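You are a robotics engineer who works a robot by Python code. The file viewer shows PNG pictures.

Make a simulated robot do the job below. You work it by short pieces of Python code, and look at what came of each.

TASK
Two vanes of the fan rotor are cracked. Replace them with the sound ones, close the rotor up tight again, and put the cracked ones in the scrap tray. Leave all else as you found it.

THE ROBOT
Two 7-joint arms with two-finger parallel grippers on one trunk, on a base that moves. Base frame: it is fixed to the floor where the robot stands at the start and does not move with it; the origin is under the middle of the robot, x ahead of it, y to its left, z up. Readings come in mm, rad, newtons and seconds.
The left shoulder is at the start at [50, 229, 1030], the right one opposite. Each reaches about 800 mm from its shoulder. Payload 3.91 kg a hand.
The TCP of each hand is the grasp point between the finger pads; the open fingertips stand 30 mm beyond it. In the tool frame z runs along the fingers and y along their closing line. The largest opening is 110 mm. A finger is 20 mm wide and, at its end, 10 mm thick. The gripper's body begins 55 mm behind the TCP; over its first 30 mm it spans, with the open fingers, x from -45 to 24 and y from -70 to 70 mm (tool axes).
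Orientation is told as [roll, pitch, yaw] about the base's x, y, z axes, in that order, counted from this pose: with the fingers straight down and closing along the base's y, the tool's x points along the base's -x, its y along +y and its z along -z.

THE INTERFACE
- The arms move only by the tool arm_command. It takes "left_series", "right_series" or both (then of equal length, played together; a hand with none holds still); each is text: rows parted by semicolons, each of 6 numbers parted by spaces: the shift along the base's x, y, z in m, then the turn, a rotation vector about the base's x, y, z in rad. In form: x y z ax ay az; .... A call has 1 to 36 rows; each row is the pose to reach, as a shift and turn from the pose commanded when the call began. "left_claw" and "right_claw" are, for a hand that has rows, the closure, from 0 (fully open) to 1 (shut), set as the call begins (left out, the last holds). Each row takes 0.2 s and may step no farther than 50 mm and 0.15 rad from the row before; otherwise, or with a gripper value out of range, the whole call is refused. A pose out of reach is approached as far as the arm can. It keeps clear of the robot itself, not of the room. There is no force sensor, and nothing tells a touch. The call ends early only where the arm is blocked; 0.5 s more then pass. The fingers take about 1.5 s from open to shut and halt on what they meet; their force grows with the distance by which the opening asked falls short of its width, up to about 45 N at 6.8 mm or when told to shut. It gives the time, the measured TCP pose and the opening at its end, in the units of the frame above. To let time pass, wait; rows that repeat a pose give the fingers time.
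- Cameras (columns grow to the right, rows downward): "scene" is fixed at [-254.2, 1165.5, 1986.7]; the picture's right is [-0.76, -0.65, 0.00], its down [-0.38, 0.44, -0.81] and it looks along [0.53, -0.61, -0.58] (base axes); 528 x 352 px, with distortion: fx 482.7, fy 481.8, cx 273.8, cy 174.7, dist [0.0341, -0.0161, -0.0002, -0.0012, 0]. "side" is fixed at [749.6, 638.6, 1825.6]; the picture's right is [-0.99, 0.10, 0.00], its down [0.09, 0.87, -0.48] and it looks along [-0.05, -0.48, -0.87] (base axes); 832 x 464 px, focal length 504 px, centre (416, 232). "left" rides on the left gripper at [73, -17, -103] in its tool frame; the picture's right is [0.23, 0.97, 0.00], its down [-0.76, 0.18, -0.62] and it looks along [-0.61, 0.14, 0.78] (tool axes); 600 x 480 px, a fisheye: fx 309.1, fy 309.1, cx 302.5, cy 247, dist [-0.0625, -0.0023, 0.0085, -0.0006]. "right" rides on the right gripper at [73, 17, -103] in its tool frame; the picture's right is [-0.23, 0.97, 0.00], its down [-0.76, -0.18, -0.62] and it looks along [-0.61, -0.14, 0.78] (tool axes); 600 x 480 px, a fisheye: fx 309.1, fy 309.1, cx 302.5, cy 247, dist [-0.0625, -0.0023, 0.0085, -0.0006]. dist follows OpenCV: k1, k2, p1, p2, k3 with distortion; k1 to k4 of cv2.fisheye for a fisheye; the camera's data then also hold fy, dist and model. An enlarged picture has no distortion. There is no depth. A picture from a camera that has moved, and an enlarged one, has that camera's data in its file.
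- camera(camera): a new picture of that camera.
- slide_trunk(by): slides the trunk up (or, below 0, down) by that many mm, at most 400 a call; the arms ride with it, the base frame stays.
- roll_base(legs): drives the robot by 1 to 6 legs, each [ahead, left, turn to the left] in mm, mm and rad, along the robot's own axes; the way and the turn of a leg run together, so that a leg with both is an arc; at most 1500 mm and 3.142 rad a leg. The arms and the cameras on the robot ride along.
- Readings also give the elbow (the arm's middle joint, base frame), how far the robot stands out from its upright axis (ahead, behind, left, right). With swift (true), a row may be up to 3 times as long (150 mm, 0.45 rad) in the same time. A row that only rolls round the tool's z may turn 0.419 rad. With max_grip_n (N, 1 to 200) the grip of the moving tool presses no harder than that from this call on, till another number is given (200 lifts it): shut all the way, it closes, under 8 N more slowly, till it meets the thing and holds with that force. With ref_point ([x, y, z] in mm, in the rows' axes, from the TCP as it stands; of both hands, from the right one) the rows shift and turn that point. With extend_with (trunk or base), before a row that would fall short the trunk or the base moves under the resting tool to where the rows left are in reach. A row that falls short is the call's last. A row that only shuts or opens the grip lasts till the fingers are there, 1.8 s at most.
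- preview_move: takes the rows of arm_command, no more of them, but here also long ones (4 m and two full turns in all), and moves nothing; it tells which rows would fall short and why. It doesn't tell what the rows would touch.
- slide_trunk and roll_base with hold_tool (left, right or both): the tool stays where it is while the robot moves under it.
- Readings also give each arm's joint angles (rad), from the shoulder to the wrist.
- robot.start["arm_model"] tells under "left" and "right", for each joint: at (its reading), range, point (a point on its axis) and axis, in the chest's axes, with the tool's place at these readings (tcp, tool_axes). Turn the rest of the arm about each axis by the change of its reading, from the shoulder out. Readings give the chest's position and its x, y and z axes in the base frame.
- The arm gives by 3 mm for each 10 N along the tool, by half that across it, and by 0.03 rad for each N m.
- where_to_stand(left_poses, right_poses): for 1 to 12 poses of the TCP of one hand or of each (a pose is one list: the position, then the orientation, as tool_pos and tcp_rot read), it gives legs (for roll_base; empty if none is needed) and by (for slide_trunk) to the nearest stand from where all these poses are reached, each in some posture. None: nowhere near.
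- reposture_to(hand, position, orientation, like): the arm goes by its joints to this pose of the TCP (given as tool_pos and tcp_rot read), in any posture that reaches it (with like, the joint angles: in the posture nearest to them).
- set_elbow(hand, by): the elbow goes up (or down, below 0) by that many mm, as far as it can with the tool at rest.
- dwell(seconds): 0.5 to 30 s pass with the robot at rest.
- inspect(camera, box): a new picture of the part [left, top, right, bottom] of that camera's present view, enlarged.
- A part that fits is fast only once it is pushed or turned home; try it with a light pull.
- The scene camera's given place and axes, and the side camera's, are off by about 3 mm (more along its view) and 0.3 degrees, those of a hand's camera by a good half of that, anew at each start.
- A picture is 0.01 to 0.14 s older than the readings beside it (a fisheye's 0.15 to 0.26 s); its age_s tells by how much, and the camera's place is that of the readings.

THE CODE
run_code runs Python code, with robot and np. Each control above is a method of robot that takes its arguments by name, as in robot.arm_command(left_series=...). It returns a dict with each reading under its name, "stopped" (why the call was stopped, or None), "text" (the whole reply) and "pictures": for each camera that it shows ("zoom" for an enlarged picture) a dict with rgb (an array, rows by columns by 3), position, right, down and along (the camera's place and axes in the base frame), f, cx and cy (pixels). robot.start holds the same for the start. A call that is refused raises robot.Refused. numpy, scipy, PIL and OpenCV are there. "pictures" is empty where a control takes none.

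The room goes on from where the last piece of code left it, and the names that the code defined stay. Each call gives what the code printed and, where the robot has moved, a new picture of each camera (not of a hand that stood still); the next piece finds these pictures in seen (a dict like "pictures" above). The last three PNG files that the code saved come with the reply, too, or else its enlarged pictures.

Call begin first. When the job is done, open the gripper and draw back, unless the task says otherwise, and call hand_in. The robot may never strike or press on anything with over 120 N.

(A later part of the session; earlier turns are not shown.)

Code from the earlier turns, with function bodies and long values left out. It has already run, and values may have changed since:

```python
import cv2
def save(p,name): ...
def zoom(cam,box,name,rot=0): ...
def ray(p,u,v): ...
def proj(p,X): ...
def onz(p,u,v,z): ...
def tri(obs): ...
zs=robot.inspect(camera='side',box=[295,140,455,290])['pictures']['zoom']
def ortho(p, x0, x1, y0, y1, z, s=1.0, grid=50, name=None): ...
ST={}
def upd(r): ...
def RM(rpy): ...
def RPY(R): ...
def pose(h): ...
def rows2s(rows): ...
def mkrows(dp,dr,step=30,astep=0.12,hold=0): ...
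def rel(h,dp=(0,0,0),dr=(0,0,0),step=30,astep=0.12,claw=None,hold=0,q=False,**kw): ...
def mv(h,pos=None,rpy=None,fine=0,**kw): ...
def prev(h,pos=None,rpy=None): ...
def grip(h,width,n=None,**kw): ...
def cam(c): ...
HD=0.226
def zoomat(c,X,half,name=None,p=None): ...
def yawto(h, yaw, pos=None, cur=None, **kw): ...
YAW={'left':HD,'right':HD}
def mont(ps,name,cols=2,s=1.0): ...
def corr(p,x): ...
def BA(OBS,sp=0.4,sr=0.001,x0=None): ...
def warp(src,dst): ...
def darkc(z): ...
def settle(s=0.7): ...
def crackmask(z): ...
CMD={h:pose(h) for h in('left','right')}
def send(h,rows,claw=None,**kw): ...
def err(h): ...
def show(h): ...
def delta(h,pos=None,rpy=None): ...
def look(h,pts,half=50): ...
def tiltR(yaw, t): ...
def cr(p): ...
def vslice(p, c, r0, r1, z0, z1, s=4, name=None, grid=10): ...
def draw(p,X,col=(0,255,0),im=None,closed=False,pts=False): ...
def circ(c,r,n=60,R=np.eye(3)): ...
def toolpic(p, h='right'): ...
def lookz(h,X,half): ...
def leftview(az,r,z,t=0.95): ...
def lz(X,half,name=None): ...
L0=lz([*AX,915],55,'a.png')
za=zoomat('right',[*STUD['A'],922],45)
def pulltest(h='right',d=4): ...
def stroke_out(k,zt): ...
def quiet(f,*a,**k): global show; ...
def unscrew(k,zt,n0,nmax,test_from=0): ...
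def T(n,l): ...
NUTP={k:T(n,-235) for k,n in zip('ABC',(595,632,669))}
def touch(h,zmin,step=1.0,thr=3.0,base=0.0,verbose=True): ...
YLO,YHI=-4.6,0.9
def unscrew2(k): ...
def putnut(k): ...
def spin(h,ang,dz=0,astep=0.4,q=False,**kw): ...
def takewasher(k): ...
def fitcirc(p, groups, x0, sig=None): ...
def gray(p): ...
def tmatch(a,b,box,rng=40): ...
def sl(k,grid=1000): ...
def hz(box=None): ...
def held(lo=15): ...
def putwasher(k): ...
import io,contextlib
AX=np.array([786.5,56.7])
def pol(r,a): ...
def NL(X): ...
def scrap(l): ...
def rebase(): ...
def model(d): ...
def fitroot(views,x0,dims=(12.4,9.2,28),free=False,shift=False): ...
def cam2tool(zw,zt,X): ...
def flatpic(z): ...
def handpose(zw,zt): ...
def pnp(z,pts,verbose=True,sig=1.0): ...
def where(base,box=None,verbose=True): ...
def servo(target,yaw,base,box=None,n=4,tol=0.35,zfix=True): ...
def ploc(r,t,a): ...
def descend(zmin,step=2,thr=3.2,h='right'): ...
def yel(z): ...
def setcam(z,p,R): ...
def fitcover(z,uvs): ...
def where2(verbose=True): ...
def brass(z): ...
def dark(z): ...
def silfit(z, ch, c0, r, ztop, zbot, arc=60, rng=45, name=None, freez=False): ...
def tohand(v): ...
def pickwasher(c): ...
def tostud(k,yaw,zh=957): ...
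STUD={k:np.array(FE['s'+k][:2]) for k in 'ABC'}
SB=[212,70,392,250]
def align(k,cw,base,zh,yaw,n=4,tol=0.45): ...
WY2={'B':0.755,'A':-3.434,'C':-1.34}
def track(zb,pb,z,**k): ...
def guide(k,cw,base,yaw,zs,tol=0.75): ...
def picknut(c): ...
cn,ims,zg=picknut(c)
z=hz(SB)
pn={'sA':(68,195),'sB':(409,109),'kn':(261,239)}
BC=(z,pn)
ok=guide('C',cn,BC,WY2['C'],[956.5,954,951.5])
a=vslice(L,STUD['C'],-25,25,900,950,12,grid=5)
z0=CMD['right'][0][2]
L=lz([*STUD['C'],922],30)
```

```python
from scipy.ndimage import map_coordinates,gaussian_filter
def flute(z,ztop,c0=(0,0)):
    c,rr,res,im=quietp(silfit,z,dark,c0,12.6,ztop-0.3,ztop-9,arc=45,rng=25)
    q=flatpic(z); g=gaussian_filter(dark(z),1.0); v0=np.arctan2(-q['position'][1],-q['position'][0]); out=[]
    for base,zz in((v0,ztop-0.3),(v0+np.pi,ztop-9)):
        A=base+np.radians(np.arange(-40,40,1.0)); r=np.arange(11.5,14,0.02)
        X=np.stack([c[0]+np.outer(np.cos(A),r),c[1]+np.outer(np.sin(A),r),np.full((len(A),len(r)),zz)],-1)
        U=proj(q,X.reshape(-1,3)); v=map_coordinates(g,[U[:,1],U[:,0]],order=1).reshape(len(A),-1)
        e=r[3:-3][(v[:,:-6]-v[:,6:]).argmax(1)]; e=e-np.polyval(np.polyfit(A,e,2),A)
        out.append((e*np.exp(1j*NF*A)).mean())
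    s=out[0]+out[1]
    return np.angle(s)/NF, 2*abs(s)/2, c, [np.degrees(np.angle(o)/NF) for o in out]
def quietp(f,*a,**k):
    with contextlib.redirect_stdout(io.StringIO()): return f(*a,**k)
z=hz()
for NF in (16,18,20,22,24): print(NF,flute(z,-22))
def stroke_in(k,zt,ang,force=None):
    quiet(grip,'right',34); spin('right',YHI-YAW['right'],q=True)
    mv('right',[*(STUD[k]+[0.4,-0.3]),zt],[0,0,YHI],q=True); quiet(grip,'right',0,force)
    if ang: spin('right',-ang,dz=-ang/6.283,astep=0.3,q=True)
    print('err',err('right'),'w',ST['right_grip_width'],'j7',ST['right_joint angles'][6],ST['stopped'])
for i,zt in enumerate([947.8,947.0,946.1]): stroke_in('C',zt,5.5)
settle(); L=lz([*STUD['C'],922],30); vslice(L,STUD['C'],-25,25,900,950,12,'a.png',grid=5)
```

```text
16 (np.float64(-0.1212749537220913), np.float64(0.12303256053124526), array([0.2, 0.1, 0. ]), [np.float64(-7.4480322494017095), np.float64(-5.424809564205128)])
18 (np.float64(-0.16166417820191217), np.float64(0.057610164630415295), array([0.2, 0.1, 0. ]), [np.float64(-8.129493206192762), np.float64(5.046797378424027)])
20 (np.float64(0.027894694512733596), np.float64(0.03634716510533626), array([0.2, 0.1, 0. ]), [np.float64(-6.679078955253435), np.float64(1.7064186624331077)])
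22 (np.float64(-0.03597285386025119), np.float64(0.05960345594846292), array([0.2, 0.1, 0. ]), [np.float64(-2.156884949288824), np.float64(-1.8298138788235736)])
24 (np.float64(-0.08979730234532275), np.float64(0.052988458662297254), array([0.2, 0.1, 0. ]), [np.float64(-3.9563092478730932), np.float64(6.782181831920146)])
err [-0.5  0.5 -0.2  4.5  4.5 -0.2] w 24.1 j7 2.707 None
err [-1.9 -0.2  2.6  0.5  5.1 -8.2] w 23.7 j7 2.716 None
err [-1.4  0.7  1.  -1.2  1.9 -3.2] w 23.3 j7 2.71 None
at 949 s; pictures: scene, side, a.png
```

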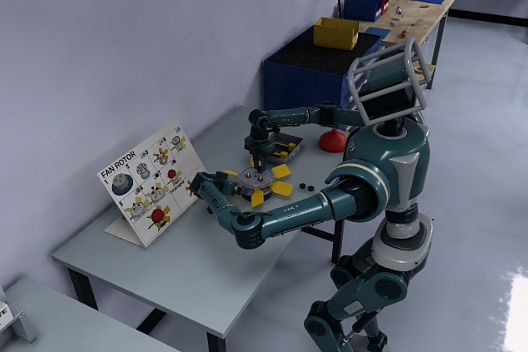

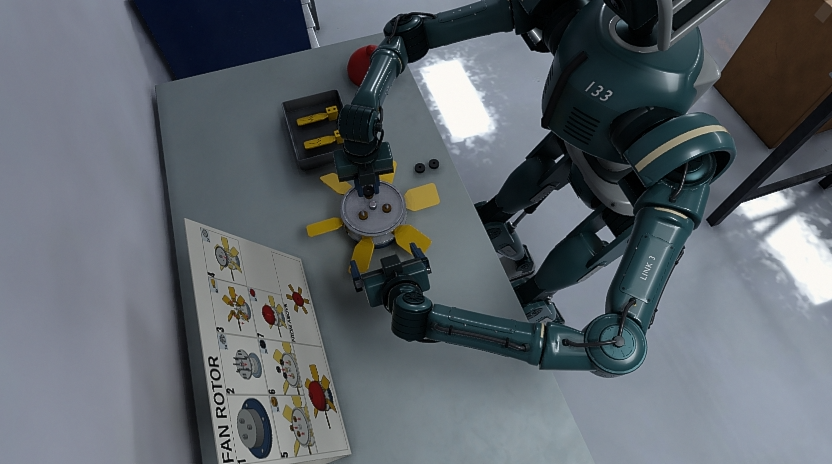

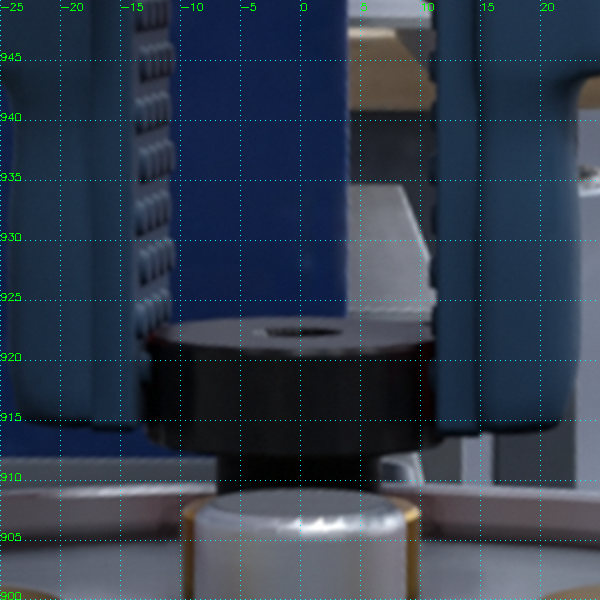

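```python
NF=16
def tighten(k,zt,nmax=40,da=0.13,stop_slips=2,verbose=True):
    ztop=922.3-zt; settle(0.6); ph0,amp,c,_=flute(hz(),ztop); slips=0; tot=0; log=[]; ims=[]
    for i in range(nmax):
        if YAW['right']-da<YLO: print('end of stroke'); break
        r=spin('right',-da,dz=-da/6.283*0.5,astep=0.07,q=True); tot+=da
        if r['stopped']: break
        settle(0.5); z=hz(); ph,amp,c,_=flute(z,ztop,c[:2]); per=2*np.pi/NF
        sl_=(ph-ph0+per/4)%per-per/4; ph0=ph; lag=err('right')[5]
        log.append('%.2f slip %.3f lag %.0f amp %.2f w %.1f'%(tot,sl_,lag,amp,ST['right_grip_width'])); ims.append(z)
        slips=slips+1 if sl_>0.6*da else 0
        if slips>=stop_slips or lag>45: break
    print('\n'.join(log if verbose else log[-5:])); return tot,ims
stroke_in('C',945.6,3.3,200)
stroke_in('C',945.3,0,200)
tot,ims=tighten('C',945.3)
mont(ims[-4:],'b.png',4,0.5)
L=lz([*STUD['C'],922],30); vslice(L,STUD['C'],-25,25,900,950,12,'a.png',grid=5)
```

```text
err [-2.2 -0.3  0.6 -7.7  2.5  0. ] w 22.9 j7 0.531 None
err [-1.8 -0.3 -0.4  2.8  6.7 -1. ] w 23.9 j7 -2.759 None
0.13 slip 0.001 lag -0 amp 0.05 w 23.9
0.26 slip 0.002 lag -1 amp 0.05 w 23.9
0.39 slip 0.004 lag 3 amp 0.05 w 23.9
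0.52 slip -0.000 lag -0 amp 0.05 w 23.9
0.65 slip -0.001 lag 7 amp 0.05 w 23.9
0.78 slip -0.001 lag 10 amp 0.05 w 23.9
0.91 slip 0.021 lag 5 amp 0.05 w 23.9
1.04 slip 0.001 lag -1 amp 0.05 w 23.9
1.17 slip 0.000 lag 4 amp 0.05 w 23.9
1.30 slip -0.000 lag 6 amp 0.05 w 23.9
1.43 slip 0.006 lag 5 amp 0.06 w 23.9
1.56 slip 0.060 lag 1 amp 0.05 w 23.5
1.69 slip 0.086 lag 3 amp 0.04 w 23.3
1.82 slip 0.011 lag 0 amp 0.05 w 23.2
1.95 slip -0.003 lag 6 amp 0.05 w 23.2
2.08 slip -0.001 lag 1 amp 0.06 w 23.2
2.21 slip 0.007 lag 5 amp 0.08 w 23.2
2.34 slip 0.026 lag 3 amp 0.12 w 23.2
2.47 slip -0.008 lag 5 amp 0.11 w 23.2
2.60 slip -0.017 lag 7 amp 0.11 w 23.0
2.73 slip 0.006 lag -1 amp 0.11 w 23.0
2.86 slip -0.010 lag 5 amp 0.10 w 23.0
2.99 slip -0.005 lag 2 amp 0.10 w 23.0
3.12 slip -0.000 lag 4 amp 0.11 w 23.0
3.25 slip -0.010 lag 1 amp 0.09 w 23.0
3.38 slip 0.038 lag 6 amp 0.05 w 23.0
3.51 slip 0.005 lag 5 amp 0.05 w 23.0
3.64 slip 0.002 lag 6 amp 0.05 w 23.0
3.77 slip 0.003 lag 7 amp 0.05 w 23.0
3.90 slip 0.001 lag 6 amp 0.05 w 23.0
4.03 slip 0.000 lag 7 amp 0.05 w 23.0
4.16 slip 0.002 lag 8 amp 0.05 w 23.0
4.29 slip 0.001 lag 2 amp 0.05 w 23.0
4.42 slip 0.004 lag 7 amp 0.05 w 23.0
4.55 slip 0.003 lag 6 amp 0.05 w 23.0
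4.68 slip -0.004 lag 8 amp 0.05 w 23.0
4.81 slip -0.054 lag 3 amp 0.03 w 23.0
4.94 slip -0.018 lag 8 amp 0.09 w 23.0
5.07 slip 0.023 lag 25 amp 0.11 w 23.3
5.20 slip 0.164 lag 19 amp 0.11 w 23.9
at 1010 s; pictures: scene, right, side, b.png, a.png
```

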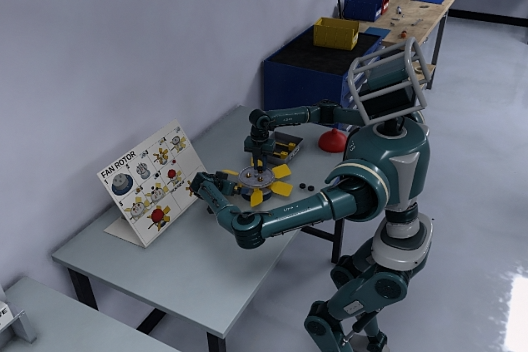

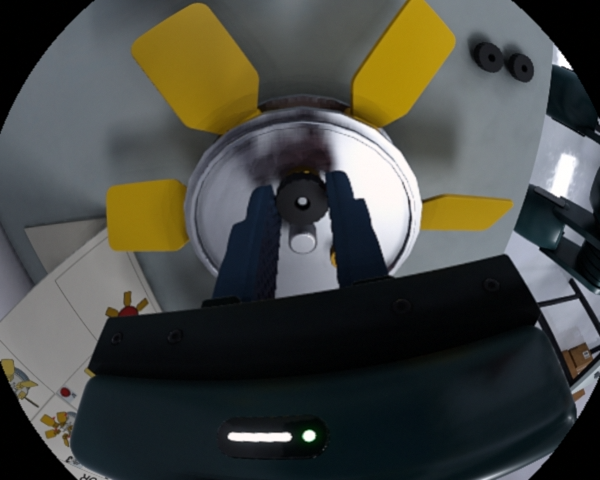

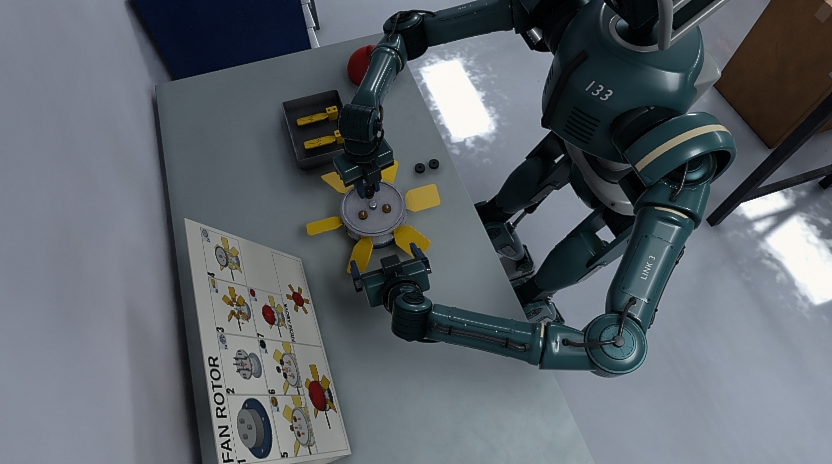

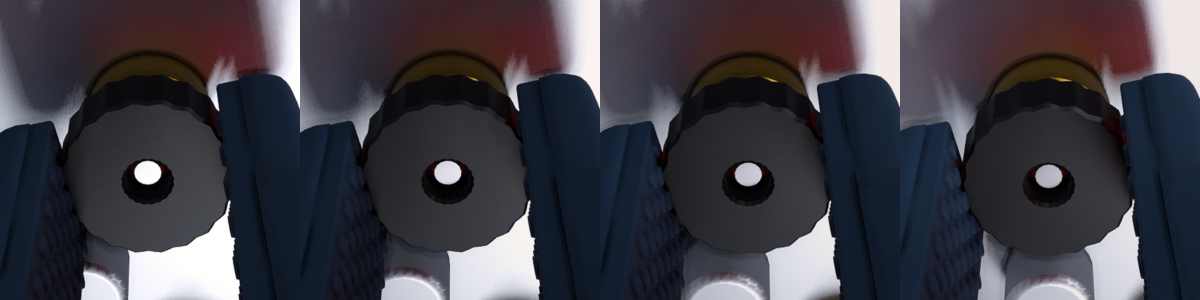

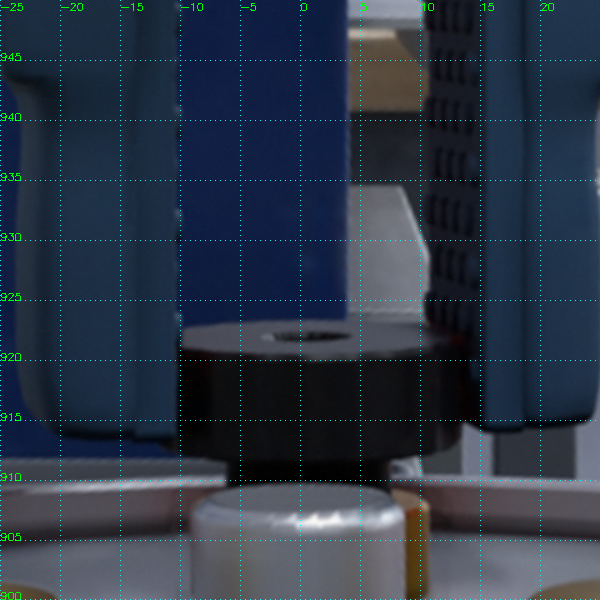

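```python
tot,ims=tighten('C',945.3,nmax=2)
spin('right',0.02,q=True); grip('right',34); rel('right',[0,0,25],step=8,q=True); settle()
Lc=lz([*AX,915],55)
z=hz([212,110,392,290]); save(z,'b.png')
mont([vslice(L,STUD['C'],-35,35,895,930,8,grid=5) for L in(L0,Lc)],'a.png')
zs2=robot.inspect(camera='side',box=[295,140,455,290])['pictures']['zoom']; mont([zs,zs2],'c.png',cols=1)
```

```text
0.13 slip 0.245 lag 14 amp 0.11 w 24.5
0.26 slip 0.217 lag 13 amp 0.14 w 24.5
right [792.8  26.7 944.4] 0.007 0.003 1.744 w 33.6 err [-1.1  0.2 -0.5 -4.2  6.4  0.8] j 1.31 0.30 -1.24 1.39 -1.86 1.76 2.65 t 1015.0
at 1017 s; pictures: scene, right, side, b.png, a.png, c.png
```

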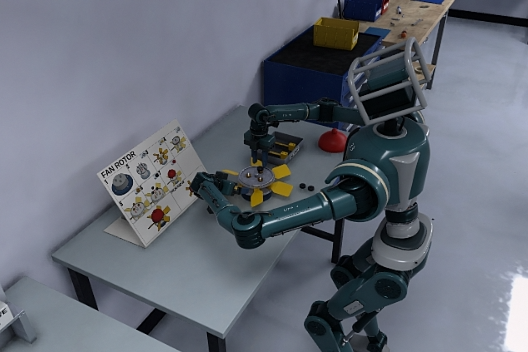

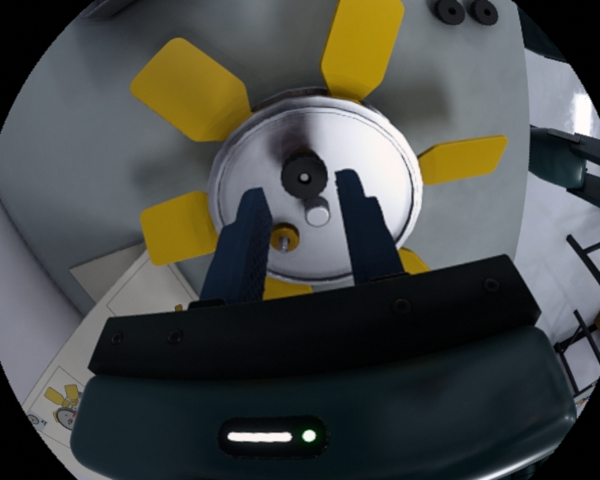

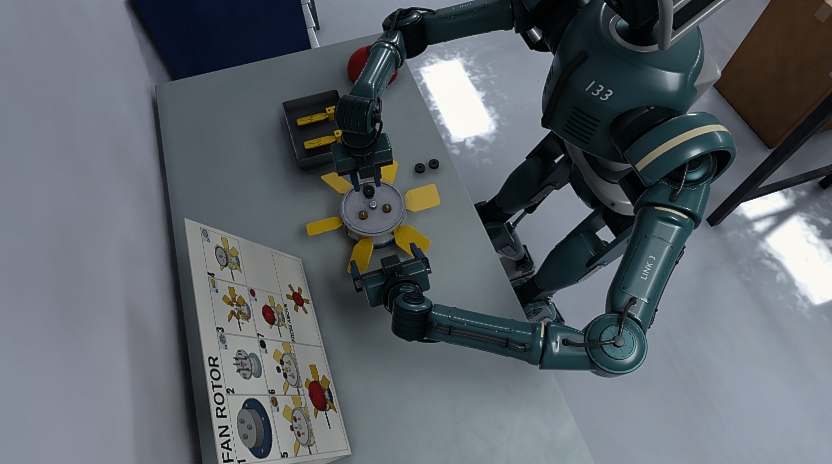

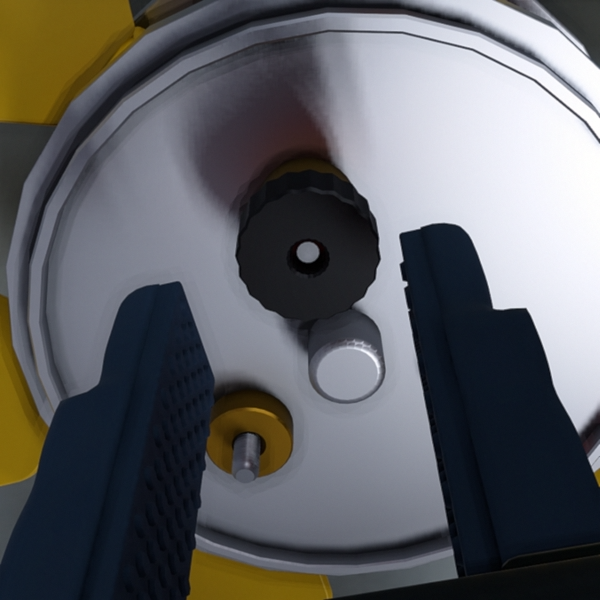

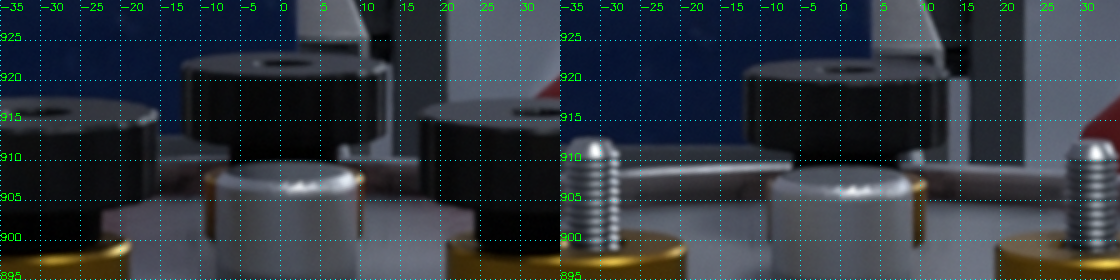

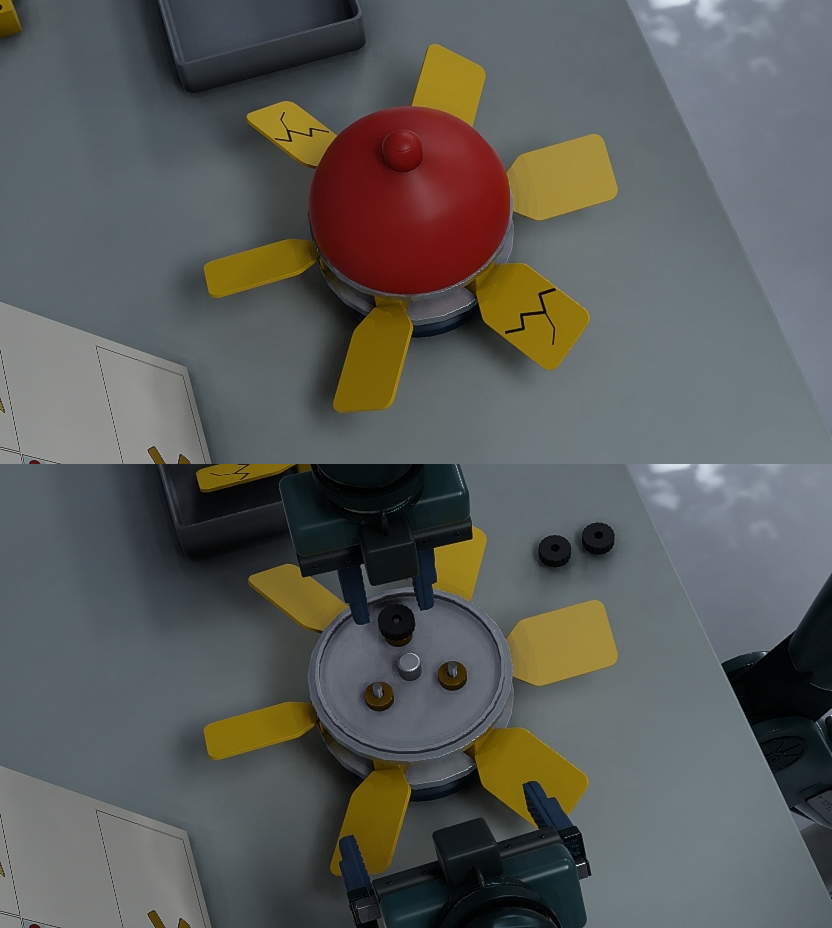

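```python
def polar(z,ztop,c,r0=11.3,r1=13.8,q=None):
    q=q or flatpic(z); A=np.radians(np.arange(-180,180,0.3)); r=np.arange(r0,r1,0.025)
    X=np.stack([c[0]+np.outer(r,np.cos(A)),c[1]+np.outer(r,np.sin(A)),np.full((len(r),len(A)),ztop)],-1)
    U=proj(q,X.reshape(-1,3)).astype(np.float32).reshape(len(r),len(A),2)
    im=cv2.remap(np.asarray(z['rgb']).astype(np.uint8),U[...,0],U[...,1],cv2.INTER_CUBIC)
    im=(255*(im/255.)**0.55).astype(np.uint8)
    for a in range(-180,180,20): im[:8,int((a+180)/0.3)]=(0,255,0)
    return im
out=[]
for zz in ims+[za]:
    ph,amp,c,o=flute(zz,-23); print(ph,amp,c,o); out.append(polar(zz,-23.3,c))
mont(out,'a.png',1); mont(ims,'b.png')
```

```text
-0.06444478719004779 0.1074324274638138 [ 1.5 -0.1  0. ] [np.float64(-4.2009281740102296), np.float64(-2.457403392067983)]
0.1539783521367719 0.14176932281361176 [ 1.3 -0.   0. ] [np.float64(8.896633813987165), np.float64(8.551624609166257)]
0.18233629955866687 0.04921807079008711 [0.2 0.  0. ] [np.float64(8.96243542950792), np.float64(-10.978534989376127)]
at 1017 s; pictures: a.png, b.png
```

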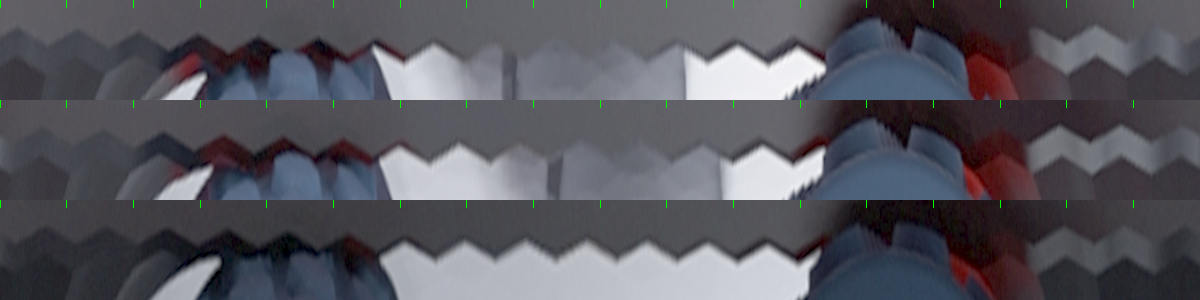

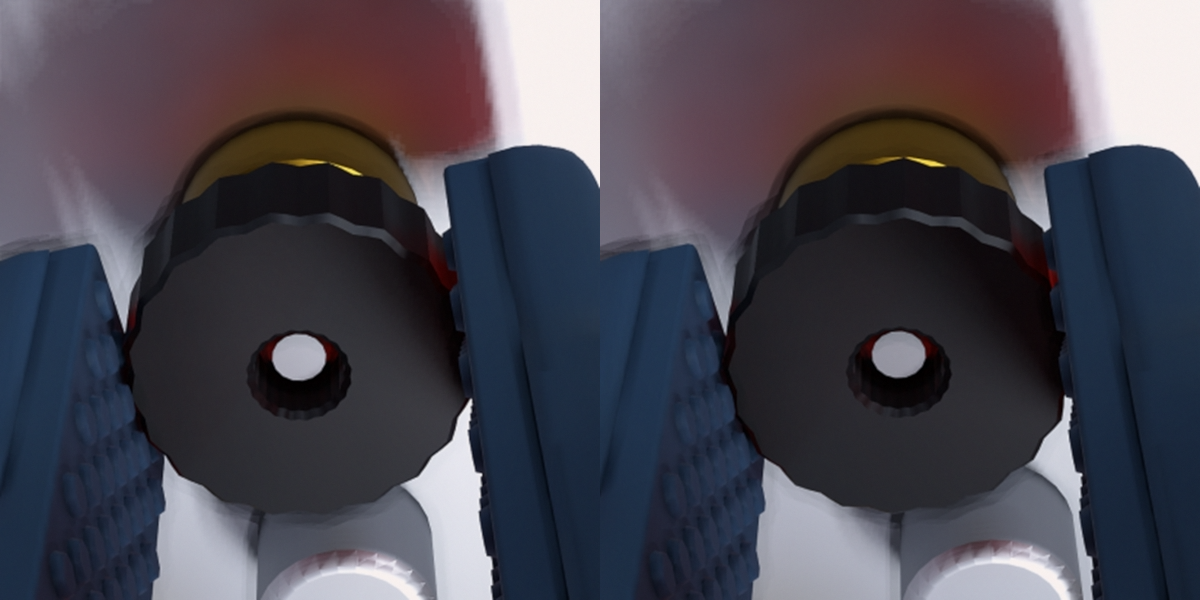

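```python
NF=20
def flute(z,ztop,c0=(0,0)):
    c,rr,res,im=quietp(silfit,z,dark,c0,12.6,ztop-0.3,ztop-9,arc=45,rng=25)
    q=flatpic(z); g=dark(z); A=np.radians(np.arange(-54,54,0.5))-0.2; r=np.arange(11.8,13.4,0.05)
    X=np.stack([c[0]+np.outer(np.cos(A),r),c[1]+np.outer(np.sin(A),r),np.full((len(A),len(r)),ztop-0.3)],-1)
    U=proj(q,X.reshape(-1,3)); v=map_coordinates(g,[U[:,1],U[:,0]],order=1).reshape(len(A),-1)
    a=v[:,:3].mean(1); b=v[:,-3:].mean(1); w=np.abs(a-b)>0.25
    e=np.clip((v-b[:,None])/np.where(w,a-b,1)[:,None],0,1).sum(1)*0.05
    M=np.stack([np.ones_like(A),A,A*A,np.cos(NF*A),np.sin(NF*A)],1); s=np.linalg.lstsq(M[w],e[w],rcond=None)[0]
    return np.arctan2(s[4],s[3])/NF,np.hypot(s[3],s[4]),c,w.mean()
for zz in ims+[za]: print(flute(zz,-23))
def fetchnut(k):
    yawto('right',HD,[*NUTP[k],970],claw=1-35/110,astep=0.14,q=True); mv('right',[*NUTP[k],874],step=14,q=True); settle()
    z=hz([252,130,352,230]); zt_=0.5*(ST['right_tool_pos'][2]+874)
    c,rr,res,im=silfit(z,dark,[0,0],12.6,834-zt_,825.3-zt_,arc=80)
    assert res<2.5 and abs(rr-12.6)<0.4
    cn,ims,zg=picknut(c); mont(ims,'a.png')
    p=CMD['right'][0]; mv('right',[p[0],p[1],975],step=12,q=True); held()
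    yawto('right',WY2[k],[*STUD[k],975],step=12,astep=0.1,q=True); held()
    mv('right',[*STUD[k],961],step=3); settle()
    z=hz(SB); save(z,'b.png'); lz([*STUD[k],922],35,'c.png'); return cn,z
cn,z=fetchnut('B')
```

```text
(np.float64(-0.07082328415441222), np.float64(0.1336917977952225), array([ 1.5, -0.1,  0. ]), np.float64(0.8101851851851852))
(np.float64(0.060307904936275226), np.float64(0.13731479962471807), array([ 1.3, -0. ,  0. ]), np.float64(0.9490740740740741))
(np.float64(0.08458966026500342), np.float64(0.19175713578200124), array([0.2, 0. , 0. ]), np.float64(0.9953703703703703))
fit [2.89, -0.54, 0.0] r 12.66 res 1.07
fit [-1.0, -0.49, 0.0] r 12.54 res 1.48
fit [-0.2, 0.02, 0.0] r 12.56 res 1.30
right [668.8 -87.6 856.3] 0.006 0.003 0.229 w 24.6 err [-2.2  0.1 -0.2  5.2  4.3  3. ] j 1.23 0.76 -1.54 2.08 -1.88 1.51 -1.82 t 1031.8 
fit [0.07, -0.0, 0.0] r 12.60 res 1.46
right [669.5 -87.3 867.5] 0.006 0.003 0.229 w 24.6 err [-1.5  0.4 -1.   5.2  4.3  3. ] j 1.25 0.77 -1.52 2.09 -1.85 1.53 -1.82 t 1034.6 
nut top in hand -21.925000000000068
right [807.5  77.4 961.4] 0.002 -0.003 0.753 w 24.6 err [-1.4 -0.4  0.4  3.5 -0.8 -2. ] j 1.50 0.15 -1.44 1.15 -1.68 1.65 -2.67 t 1042.4
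at 1043 s; pictures: scene, right, side, a.png, b.png, c.png
```

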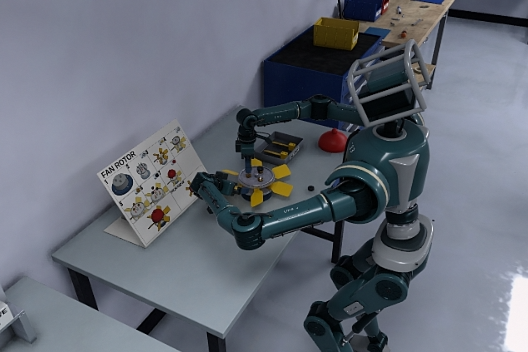

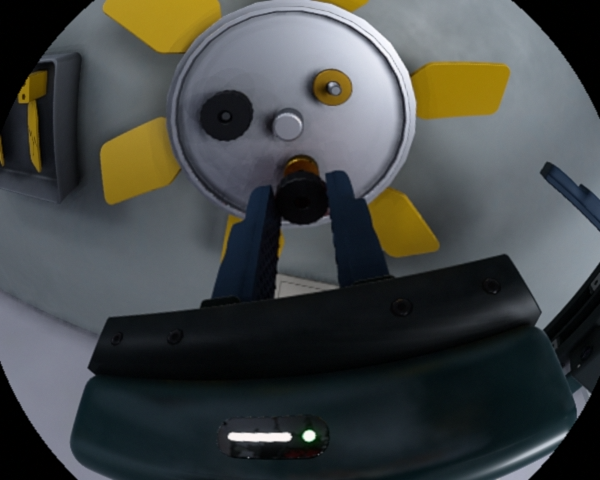

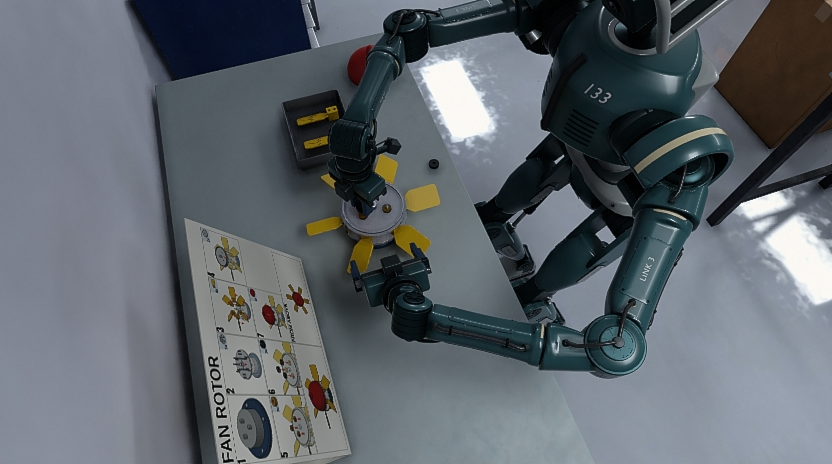

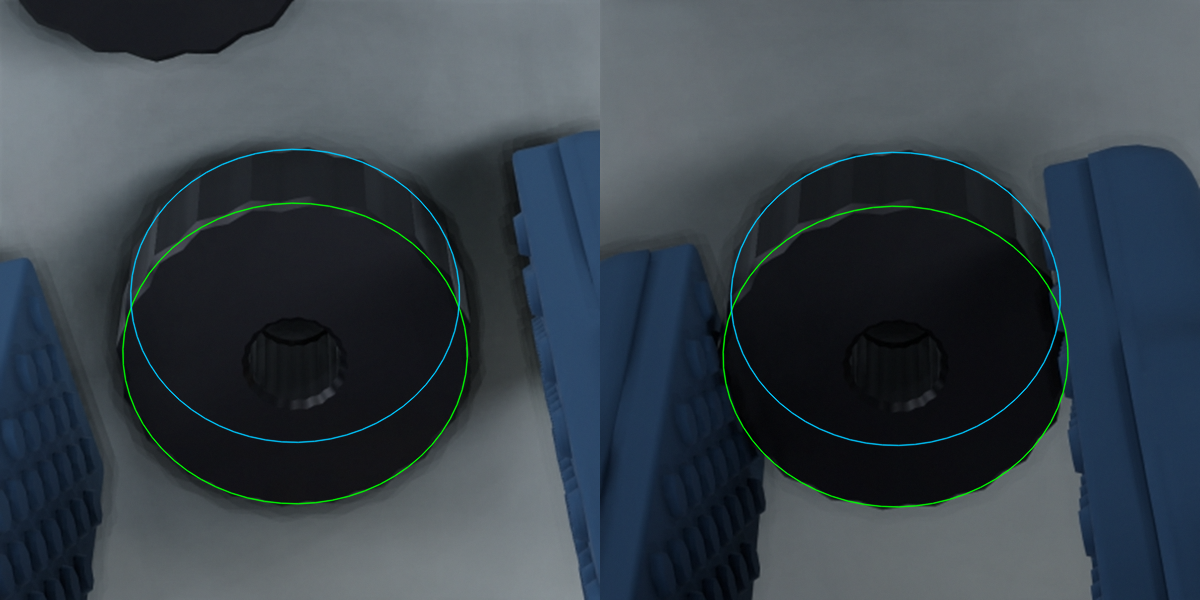

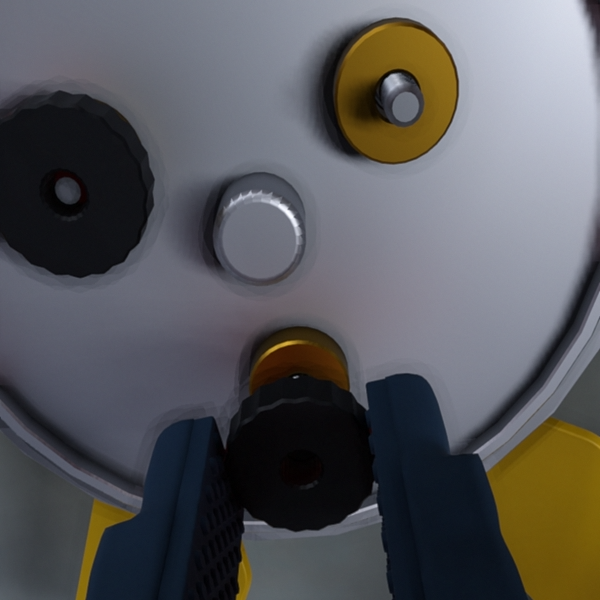

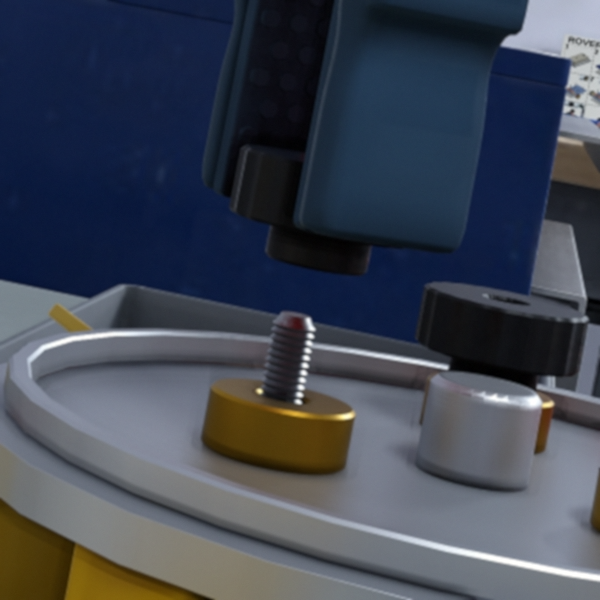

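```python
print(CMD,YAW,cn,WY2)
pn={'sC':(67,190),'sA':(405,107),'kn':(259,239)}
p,R=pnp(z,pn); BB=(z,pn); print(p)
from PIL import Image
Image.fromarray(z['rgb']).save('a.png')
```

```text
{'left': (array([766.2, 220. , 959.5]), array([[-0.1,  1. ,  0.2],
       [ 0.6,  0.2, -0.8],
       [-0.8,  0. , -0.6]])), 'right': (array([808.9,  77.8, 961. ]), array([[-0.7, -0.7,  0. ],
       [-0.7,  0.7,  0. ],
       [-0. ,  0. , -1. ]]))} {'left': np.float64(0.23399999999999999), 'right': np.float64(0.755)} [ 0.1 -0.   0. ] {'B': 0.755, 'A': -3.434, 'C': -1.34}
hand [808.41, 77.57, 961.32] rpy [0.0018, -0.0027, 0.7557] res [0.6, 2.9, -0.4, -1.6, -0.1, -1.2]
[808.4  77.6 961.3]
at 1043 s; pictures: a.png
```

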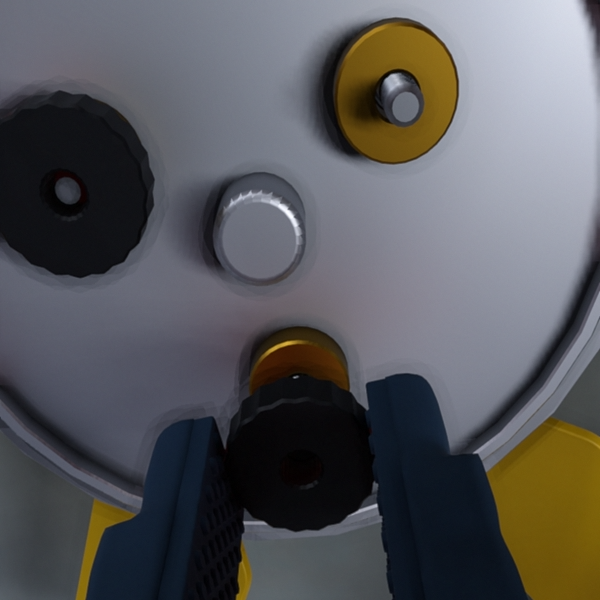

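```python
ok=guide('B',cn,BB,WY2['B'],[956.5,954,951.5]); print(ok, CMD['right'][0])
lz(np.r_[STUD['B'],920],35,'b.png')
```

```text
z 961.4 off 0.38 0.18 err [-1.2 -0.6  0.5]
z 955.5 off 0.44 0.13 err [-1.4  0.6  0.1]
z 953.9 off 0.89 -0.30 err [-1.4  0.5  0.2]
z 954.0 off -0.20 -0.52 err [-1.4 -0.4  0.2]
z 950.9 off -0.82 -0.21 err [-0.8  1.9  1.4] cmd [809.5  77.6 951.5]
True [809.5  77.6 951.5]
at 1049 s; pictures: scene, right, side, b.png
```

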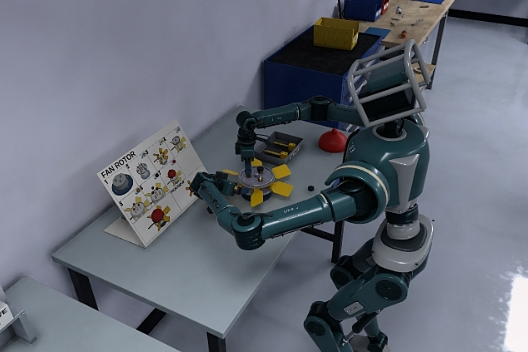

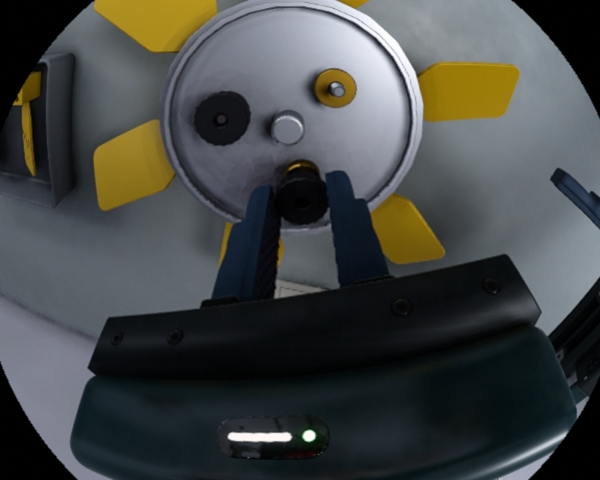

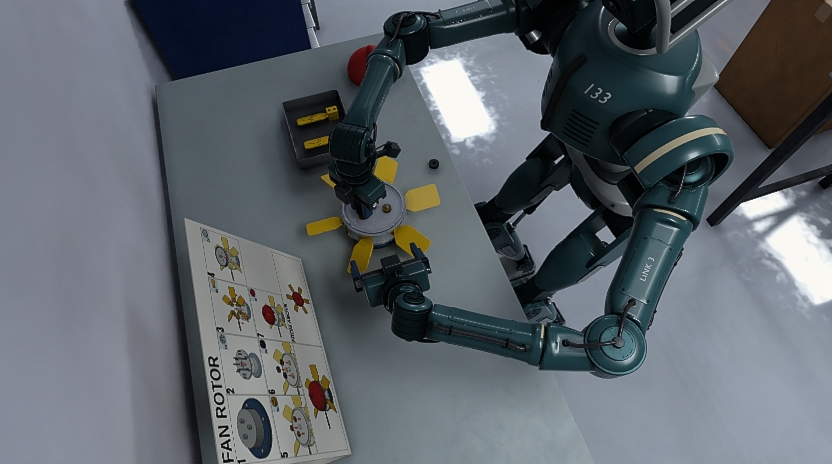

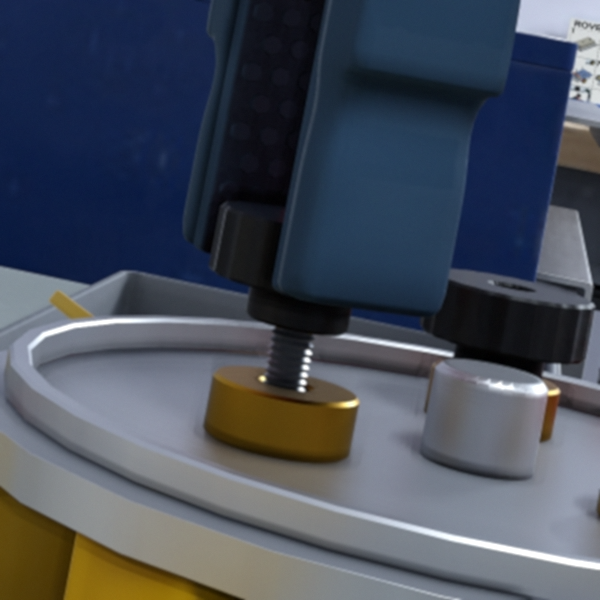

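```python
r=descend(943,1,2.4); print(r, CMD['right'][0], err('right') if callable(err) else None)
lz(np.r_[STUD['B'],920],35,'b.png')
```

```text
950.5:0.5 949.5:-0.3 948.5:-0.2 947.5:0.7 946.5:1.7 945.5:2.7
right [809.5  78.5 948.2] 0.002 -0.005 0.750 w 24.6 err [ 0.   0.9  2.7  4.9 -2.3 -5. ] j 1.48 0.14 -1.45 1.14 -1.70 1.62 -2.68 t 1051.6 
False [809.5  77.6 945.5] [ 0.   0.9  2.7  4.9 -2.3 -5. ]
at 1052 s; pictures: scene, right, side, b.png
```

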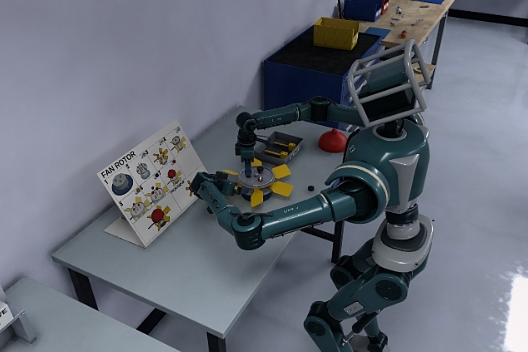

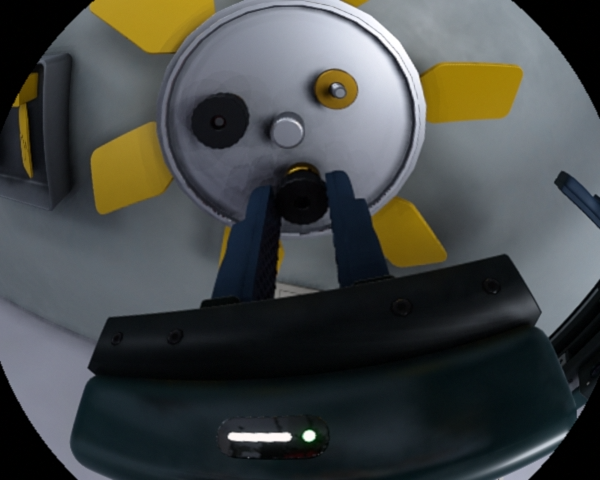

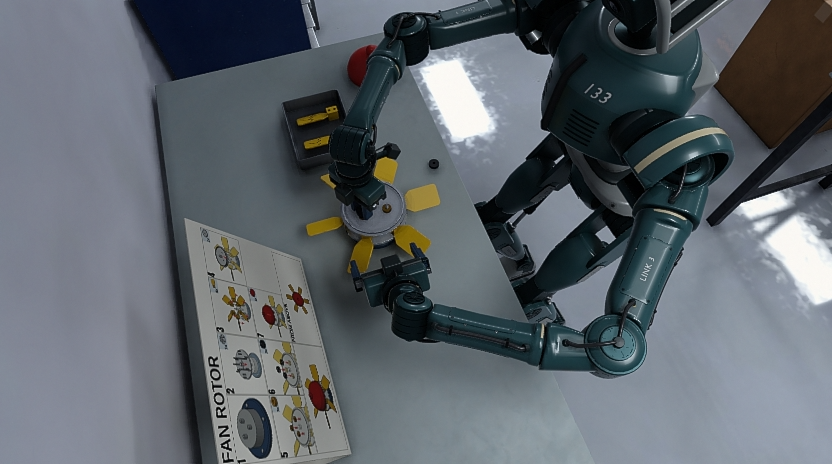

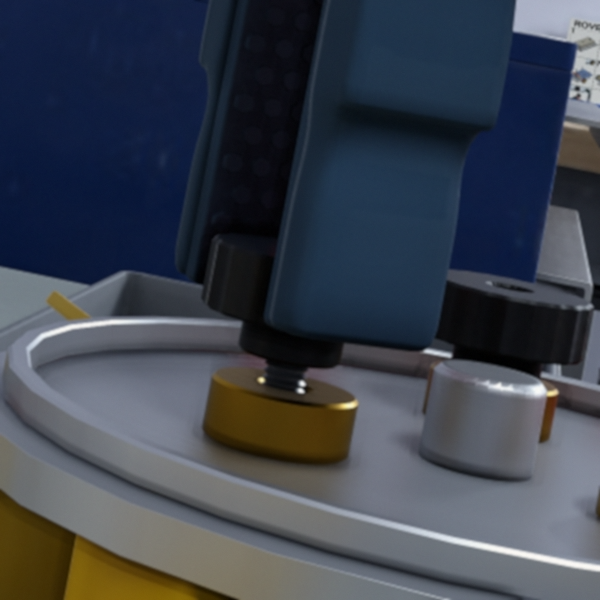

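```python
rel('right',[0,0,1.5],q=True)
spin('right',YLO-YAW['right'],dz=-0.85,astep=0.2)
print(pulltest())
rel('right',[0,0,-4])
lz(np.r_[STUD['B'],920],35,'b.png')
```

```text
right [808.4  77.9 946.7] 0.004 -0.002 1.677 w 24.4 err [-1.1  0.3  0.6  1.5  4.2 -6.2] j 1.36 0.11 -1.22 1.13 -1.90 1.76 2.65 t 1057.9 
1.599999999999909
right [808.   77.4 946.8] 0.005 -0.002 1.680 w 24.4 err [-1.5 -0.2  0.7  1.4  5.2 -3.2] j 1.36 0.11 -1.23 1.13 -1.90 1.76 2.64 t 1060.2
at 1060 s; pictures: scene, right, side, b.png
```

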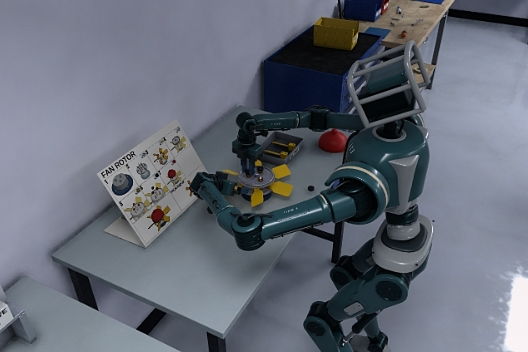

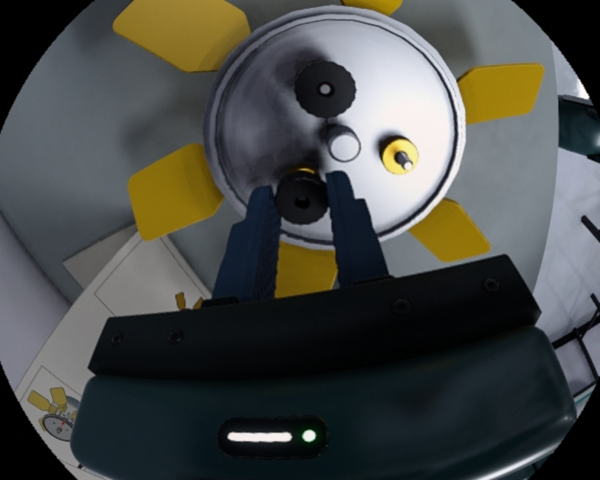

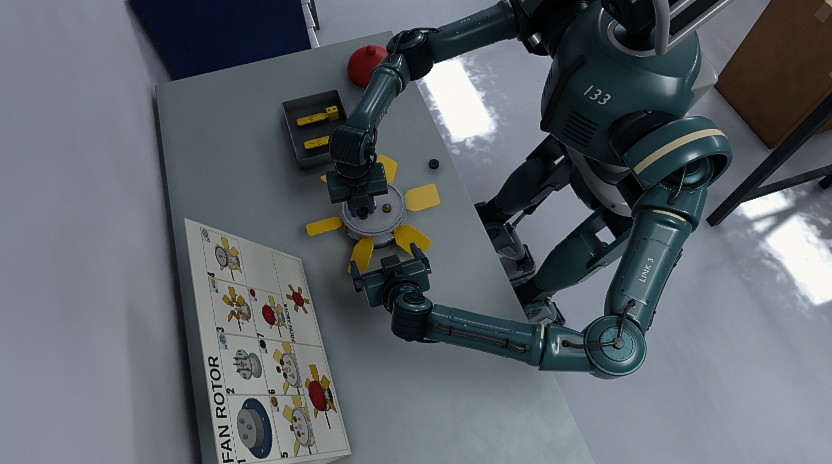

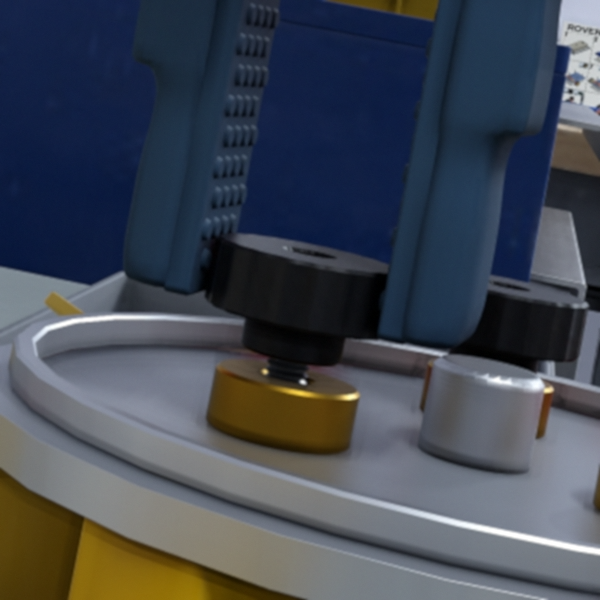

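```python
import dis
def brief(f):
    out=[]
    for i in dis.get_instructions(f):
        if i.opname in('RESUME','PUSH_NULL','PRECALL','CACHE','POP_TOP'): continue
        if i.opname.startswith('LOAD') or i.opname.startswith('STORE'):
            out.append(('=' if i.opname.startswith('STORE') else '')+str(i.argrepr or i.argval).replace('NULL + ','').replace(' + NULL',''))
        elif i.opname in('BINARY_OP','COMPARE_OP'): out.append(i.argrepr)
        elif i.opname=='UNARY_NEGATIVE': out.append('neg')
        elif i.opname.startswith('CALL'): out.append('CALL;')
        elif 'JUMP' in i.opname: out.append('J')
        elif i.opname=='KW_NAMES': out.append(str(i.argrepr))
        elif i.opname=='BINARY_SUBSCR': out.append('[]')
    print(f.__name__,':',' '.join(out))
brief(stroke_in); brief(tighten); brief(fetchnut); brief(picknut); brief(guide)
```

```text
stroke_in : quiet grip 'right' 34 CALL; spin 'right' YHI YAW 'right' [] - True ('q',) CALL; mv 'right' STUD k [] 0.4 -0.3 + zt 0 0 YHI True ('q',) CALL; quiet grip 'right' 0 force CALL; ang J spin 'right' ang neg ang neg 6.283 / 0.3 True ('dz', 'astep', 'q') CALL; print 'err' err 'right' CALL; 'w' ST 'right_grip_width' [] 'j7' ST 'right_joint angles' [] 6 [] ST 'stopped' [] CALL;
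tighten : 922.3 zt - =ztop settle 0.6 CALL; flute hz CALL; ztop CALL; =ph0, amp =c, _ 0 =slips 0 =tot =log =ims range nmax CALL; =i YAW 'right' [] da - YLO bool(<) J print 'end of stroke' CALL; J spin 'right' da neg da neg 6.283 / 0.5 * 0.07 True ('dz', 'astep', 'q') CALL; =r tot, da += =tot r 'stopped' [] J J settle 0.5 CALL; hz CALL; =z flute z ztop, c None 2 CALL; =ph =amp, c =_ 2 np pi * NF / =per ph ph0 - per 4 / + per % per 4 / - =sl_ ph =ph0 err 'right' CALL; 5 [] =lag log append|self '%.2f slip %.3f lag %.0f amp %.2f w %.1f' tot sl_ lag amp ST 'right_grip_width' [] % CALL; ims append|self z CALL; sl_ 0.6 da * bool(>) J slips 1 + J 0 =slips slips, stop_slips bool(>=) J lag 45 bool(>) J J J print '\n' join|self verbose J log J log -5 None CALL; CALL; tot, ims
fetchnut : yawto 'right' HD NUTP k [] 970 0.6818181818181819 0.14 True ('claw', 'astep', 'q') CALL; mv 'right' NUTP k [] 874 14 True ('step', 'q') CALL; settle CALL; hz (252, 130, 352, 230) CALL; =z 0.5 ST 'right_tool_pos' [] 2 [] 874 + * =zt_ silfit z dark 0 0 12.6 834 zt_ - 825.3 zt_ - 80 ('arc',) CALL; =c, rr =res, im res 2.5 bool(<) J abs rr 12.6 - CALL; 0.4 bool(<) J None picknut c CALL; =cn, ims =zg mont ims 'a.png' CALL; CMD 'right' [] 0 [] =p mv 'right' p 0 [] p 1 [] 975 12 True ('step', 'q') CALL; held CALL; yawto 'right' WY2 k [] STUD k [] 975 12 0.1 True ('step', 'astep', 'q') CALL; held CALL; mv 'right' STUD k [] 961 3 ('step',) CALL; settle CALL; hz SB CALL; =z save z 'b.png' CALL; lz STUD k [] 922 35 'c.png' CALL; cn, z
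picknut : rel 'right' tohand c 0 [] c 1 [] 0 CALL; True ('q',) CALL; CMD 'right' [] 0 [] =p mv 'right' p 0 [] p 1 [] 856.5 5 True ('step', 'q') CALL; =zs range 4 CALL; =i settle 0.6 CALL; hz CALL; =z0, zs append|self ST 'right_tool_pos' [] 2 [] CALL; 0.5 np mean|self zs CALL; 856.5 + * =zt_ silfit z0 dark 0 0 12.6 834 zt_ - 825.3 zt_ - 60 35 ('arc', 'rng') CALL; =c0 =_, im0 abs c0 0 [] CALL; 0.6 bool(<) J abs c0 1 [] CALL; 1.0 bool(<) J i 3 bool(==) J J rel 'right' tohand c0 0 [] 0.6 * c0 1 [] 0.6 * 0 CALL; True ('q',) CALL; J grip 'right' 0 25 ('n',) CALL; settle 0.5 CALL; rel 'right' (0, 0, 12) 2 True ('step', 'q') CALL; held CALL; settle 0.8 CALL; hz CALL; =z silfit z dark c0 None 2 12.6 834 zt_ - 825.3 zt_ - 40 25 ('arc', 'rng') CALL; =c1, _ =res, im show 'right' CALL; print 'nut top in hand' 834.3 zt_ - CALL; c1 im0 im zt_
guide : STUD k [] Rot from_euler|self 'z' yaw CALL; apply|self cw 0 [] cw 1 [] 0 CALL; None 2 - =tar zs =zt range 6 CALL; =i where base SB False ('verbose',) CALL; =p, R =z, tar p None 2 - =d print 'z %.1f off %.2f %.2f' p 2 [] d CALL; % 'err' err 'right' CALL; None 3 CALL; np linalg norm|self d CALL; tol bool(<) J i 5 bool(==) J J rel 'right' d 0.45 * 0 True ('q',) CALL; J np linalg norm|self d CALL; 1.0 bool(>) J print 'not centred' CALL; rel 'right' d 0.3 * zt CMD 'right' [] 0 [] 2 [] - 1.5 True ('step', 'q') CALL; J where base SB False ('verbose',) CALL; =p, R =z print 'z %.1f off %.2f %.2f' p 2 [] tar, p None 2 - CALL; % 'err' err 'right' CALL; None 3 'cmd' CMD 'right' [] 0 [] CALL;
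at 1060 s; pictures: none, as the robot has not moved
```

```python
stroke_in('B',946.9,5.5,25)
stroke_in('B',946.2,5.5,25)
stroke_in('B',945.6,5.5,25)
lz(np.r_[STUD['B'],920],35,'b.png')
```

```text
err [-2.  -0.3  0.8 -1.2  1.9 -1.2] w 24.2 j7 2.641 None
err [-2.1  1.1 -0.  -0.4 -5.1 -4.2] w 24.0 j7 2.639 None
err [-0.9  0.9 -0.   3.7  2.4 -1.2] w 23.5 j7 2.634 None
at 1089 s; pictures: scene, side, b.png
```

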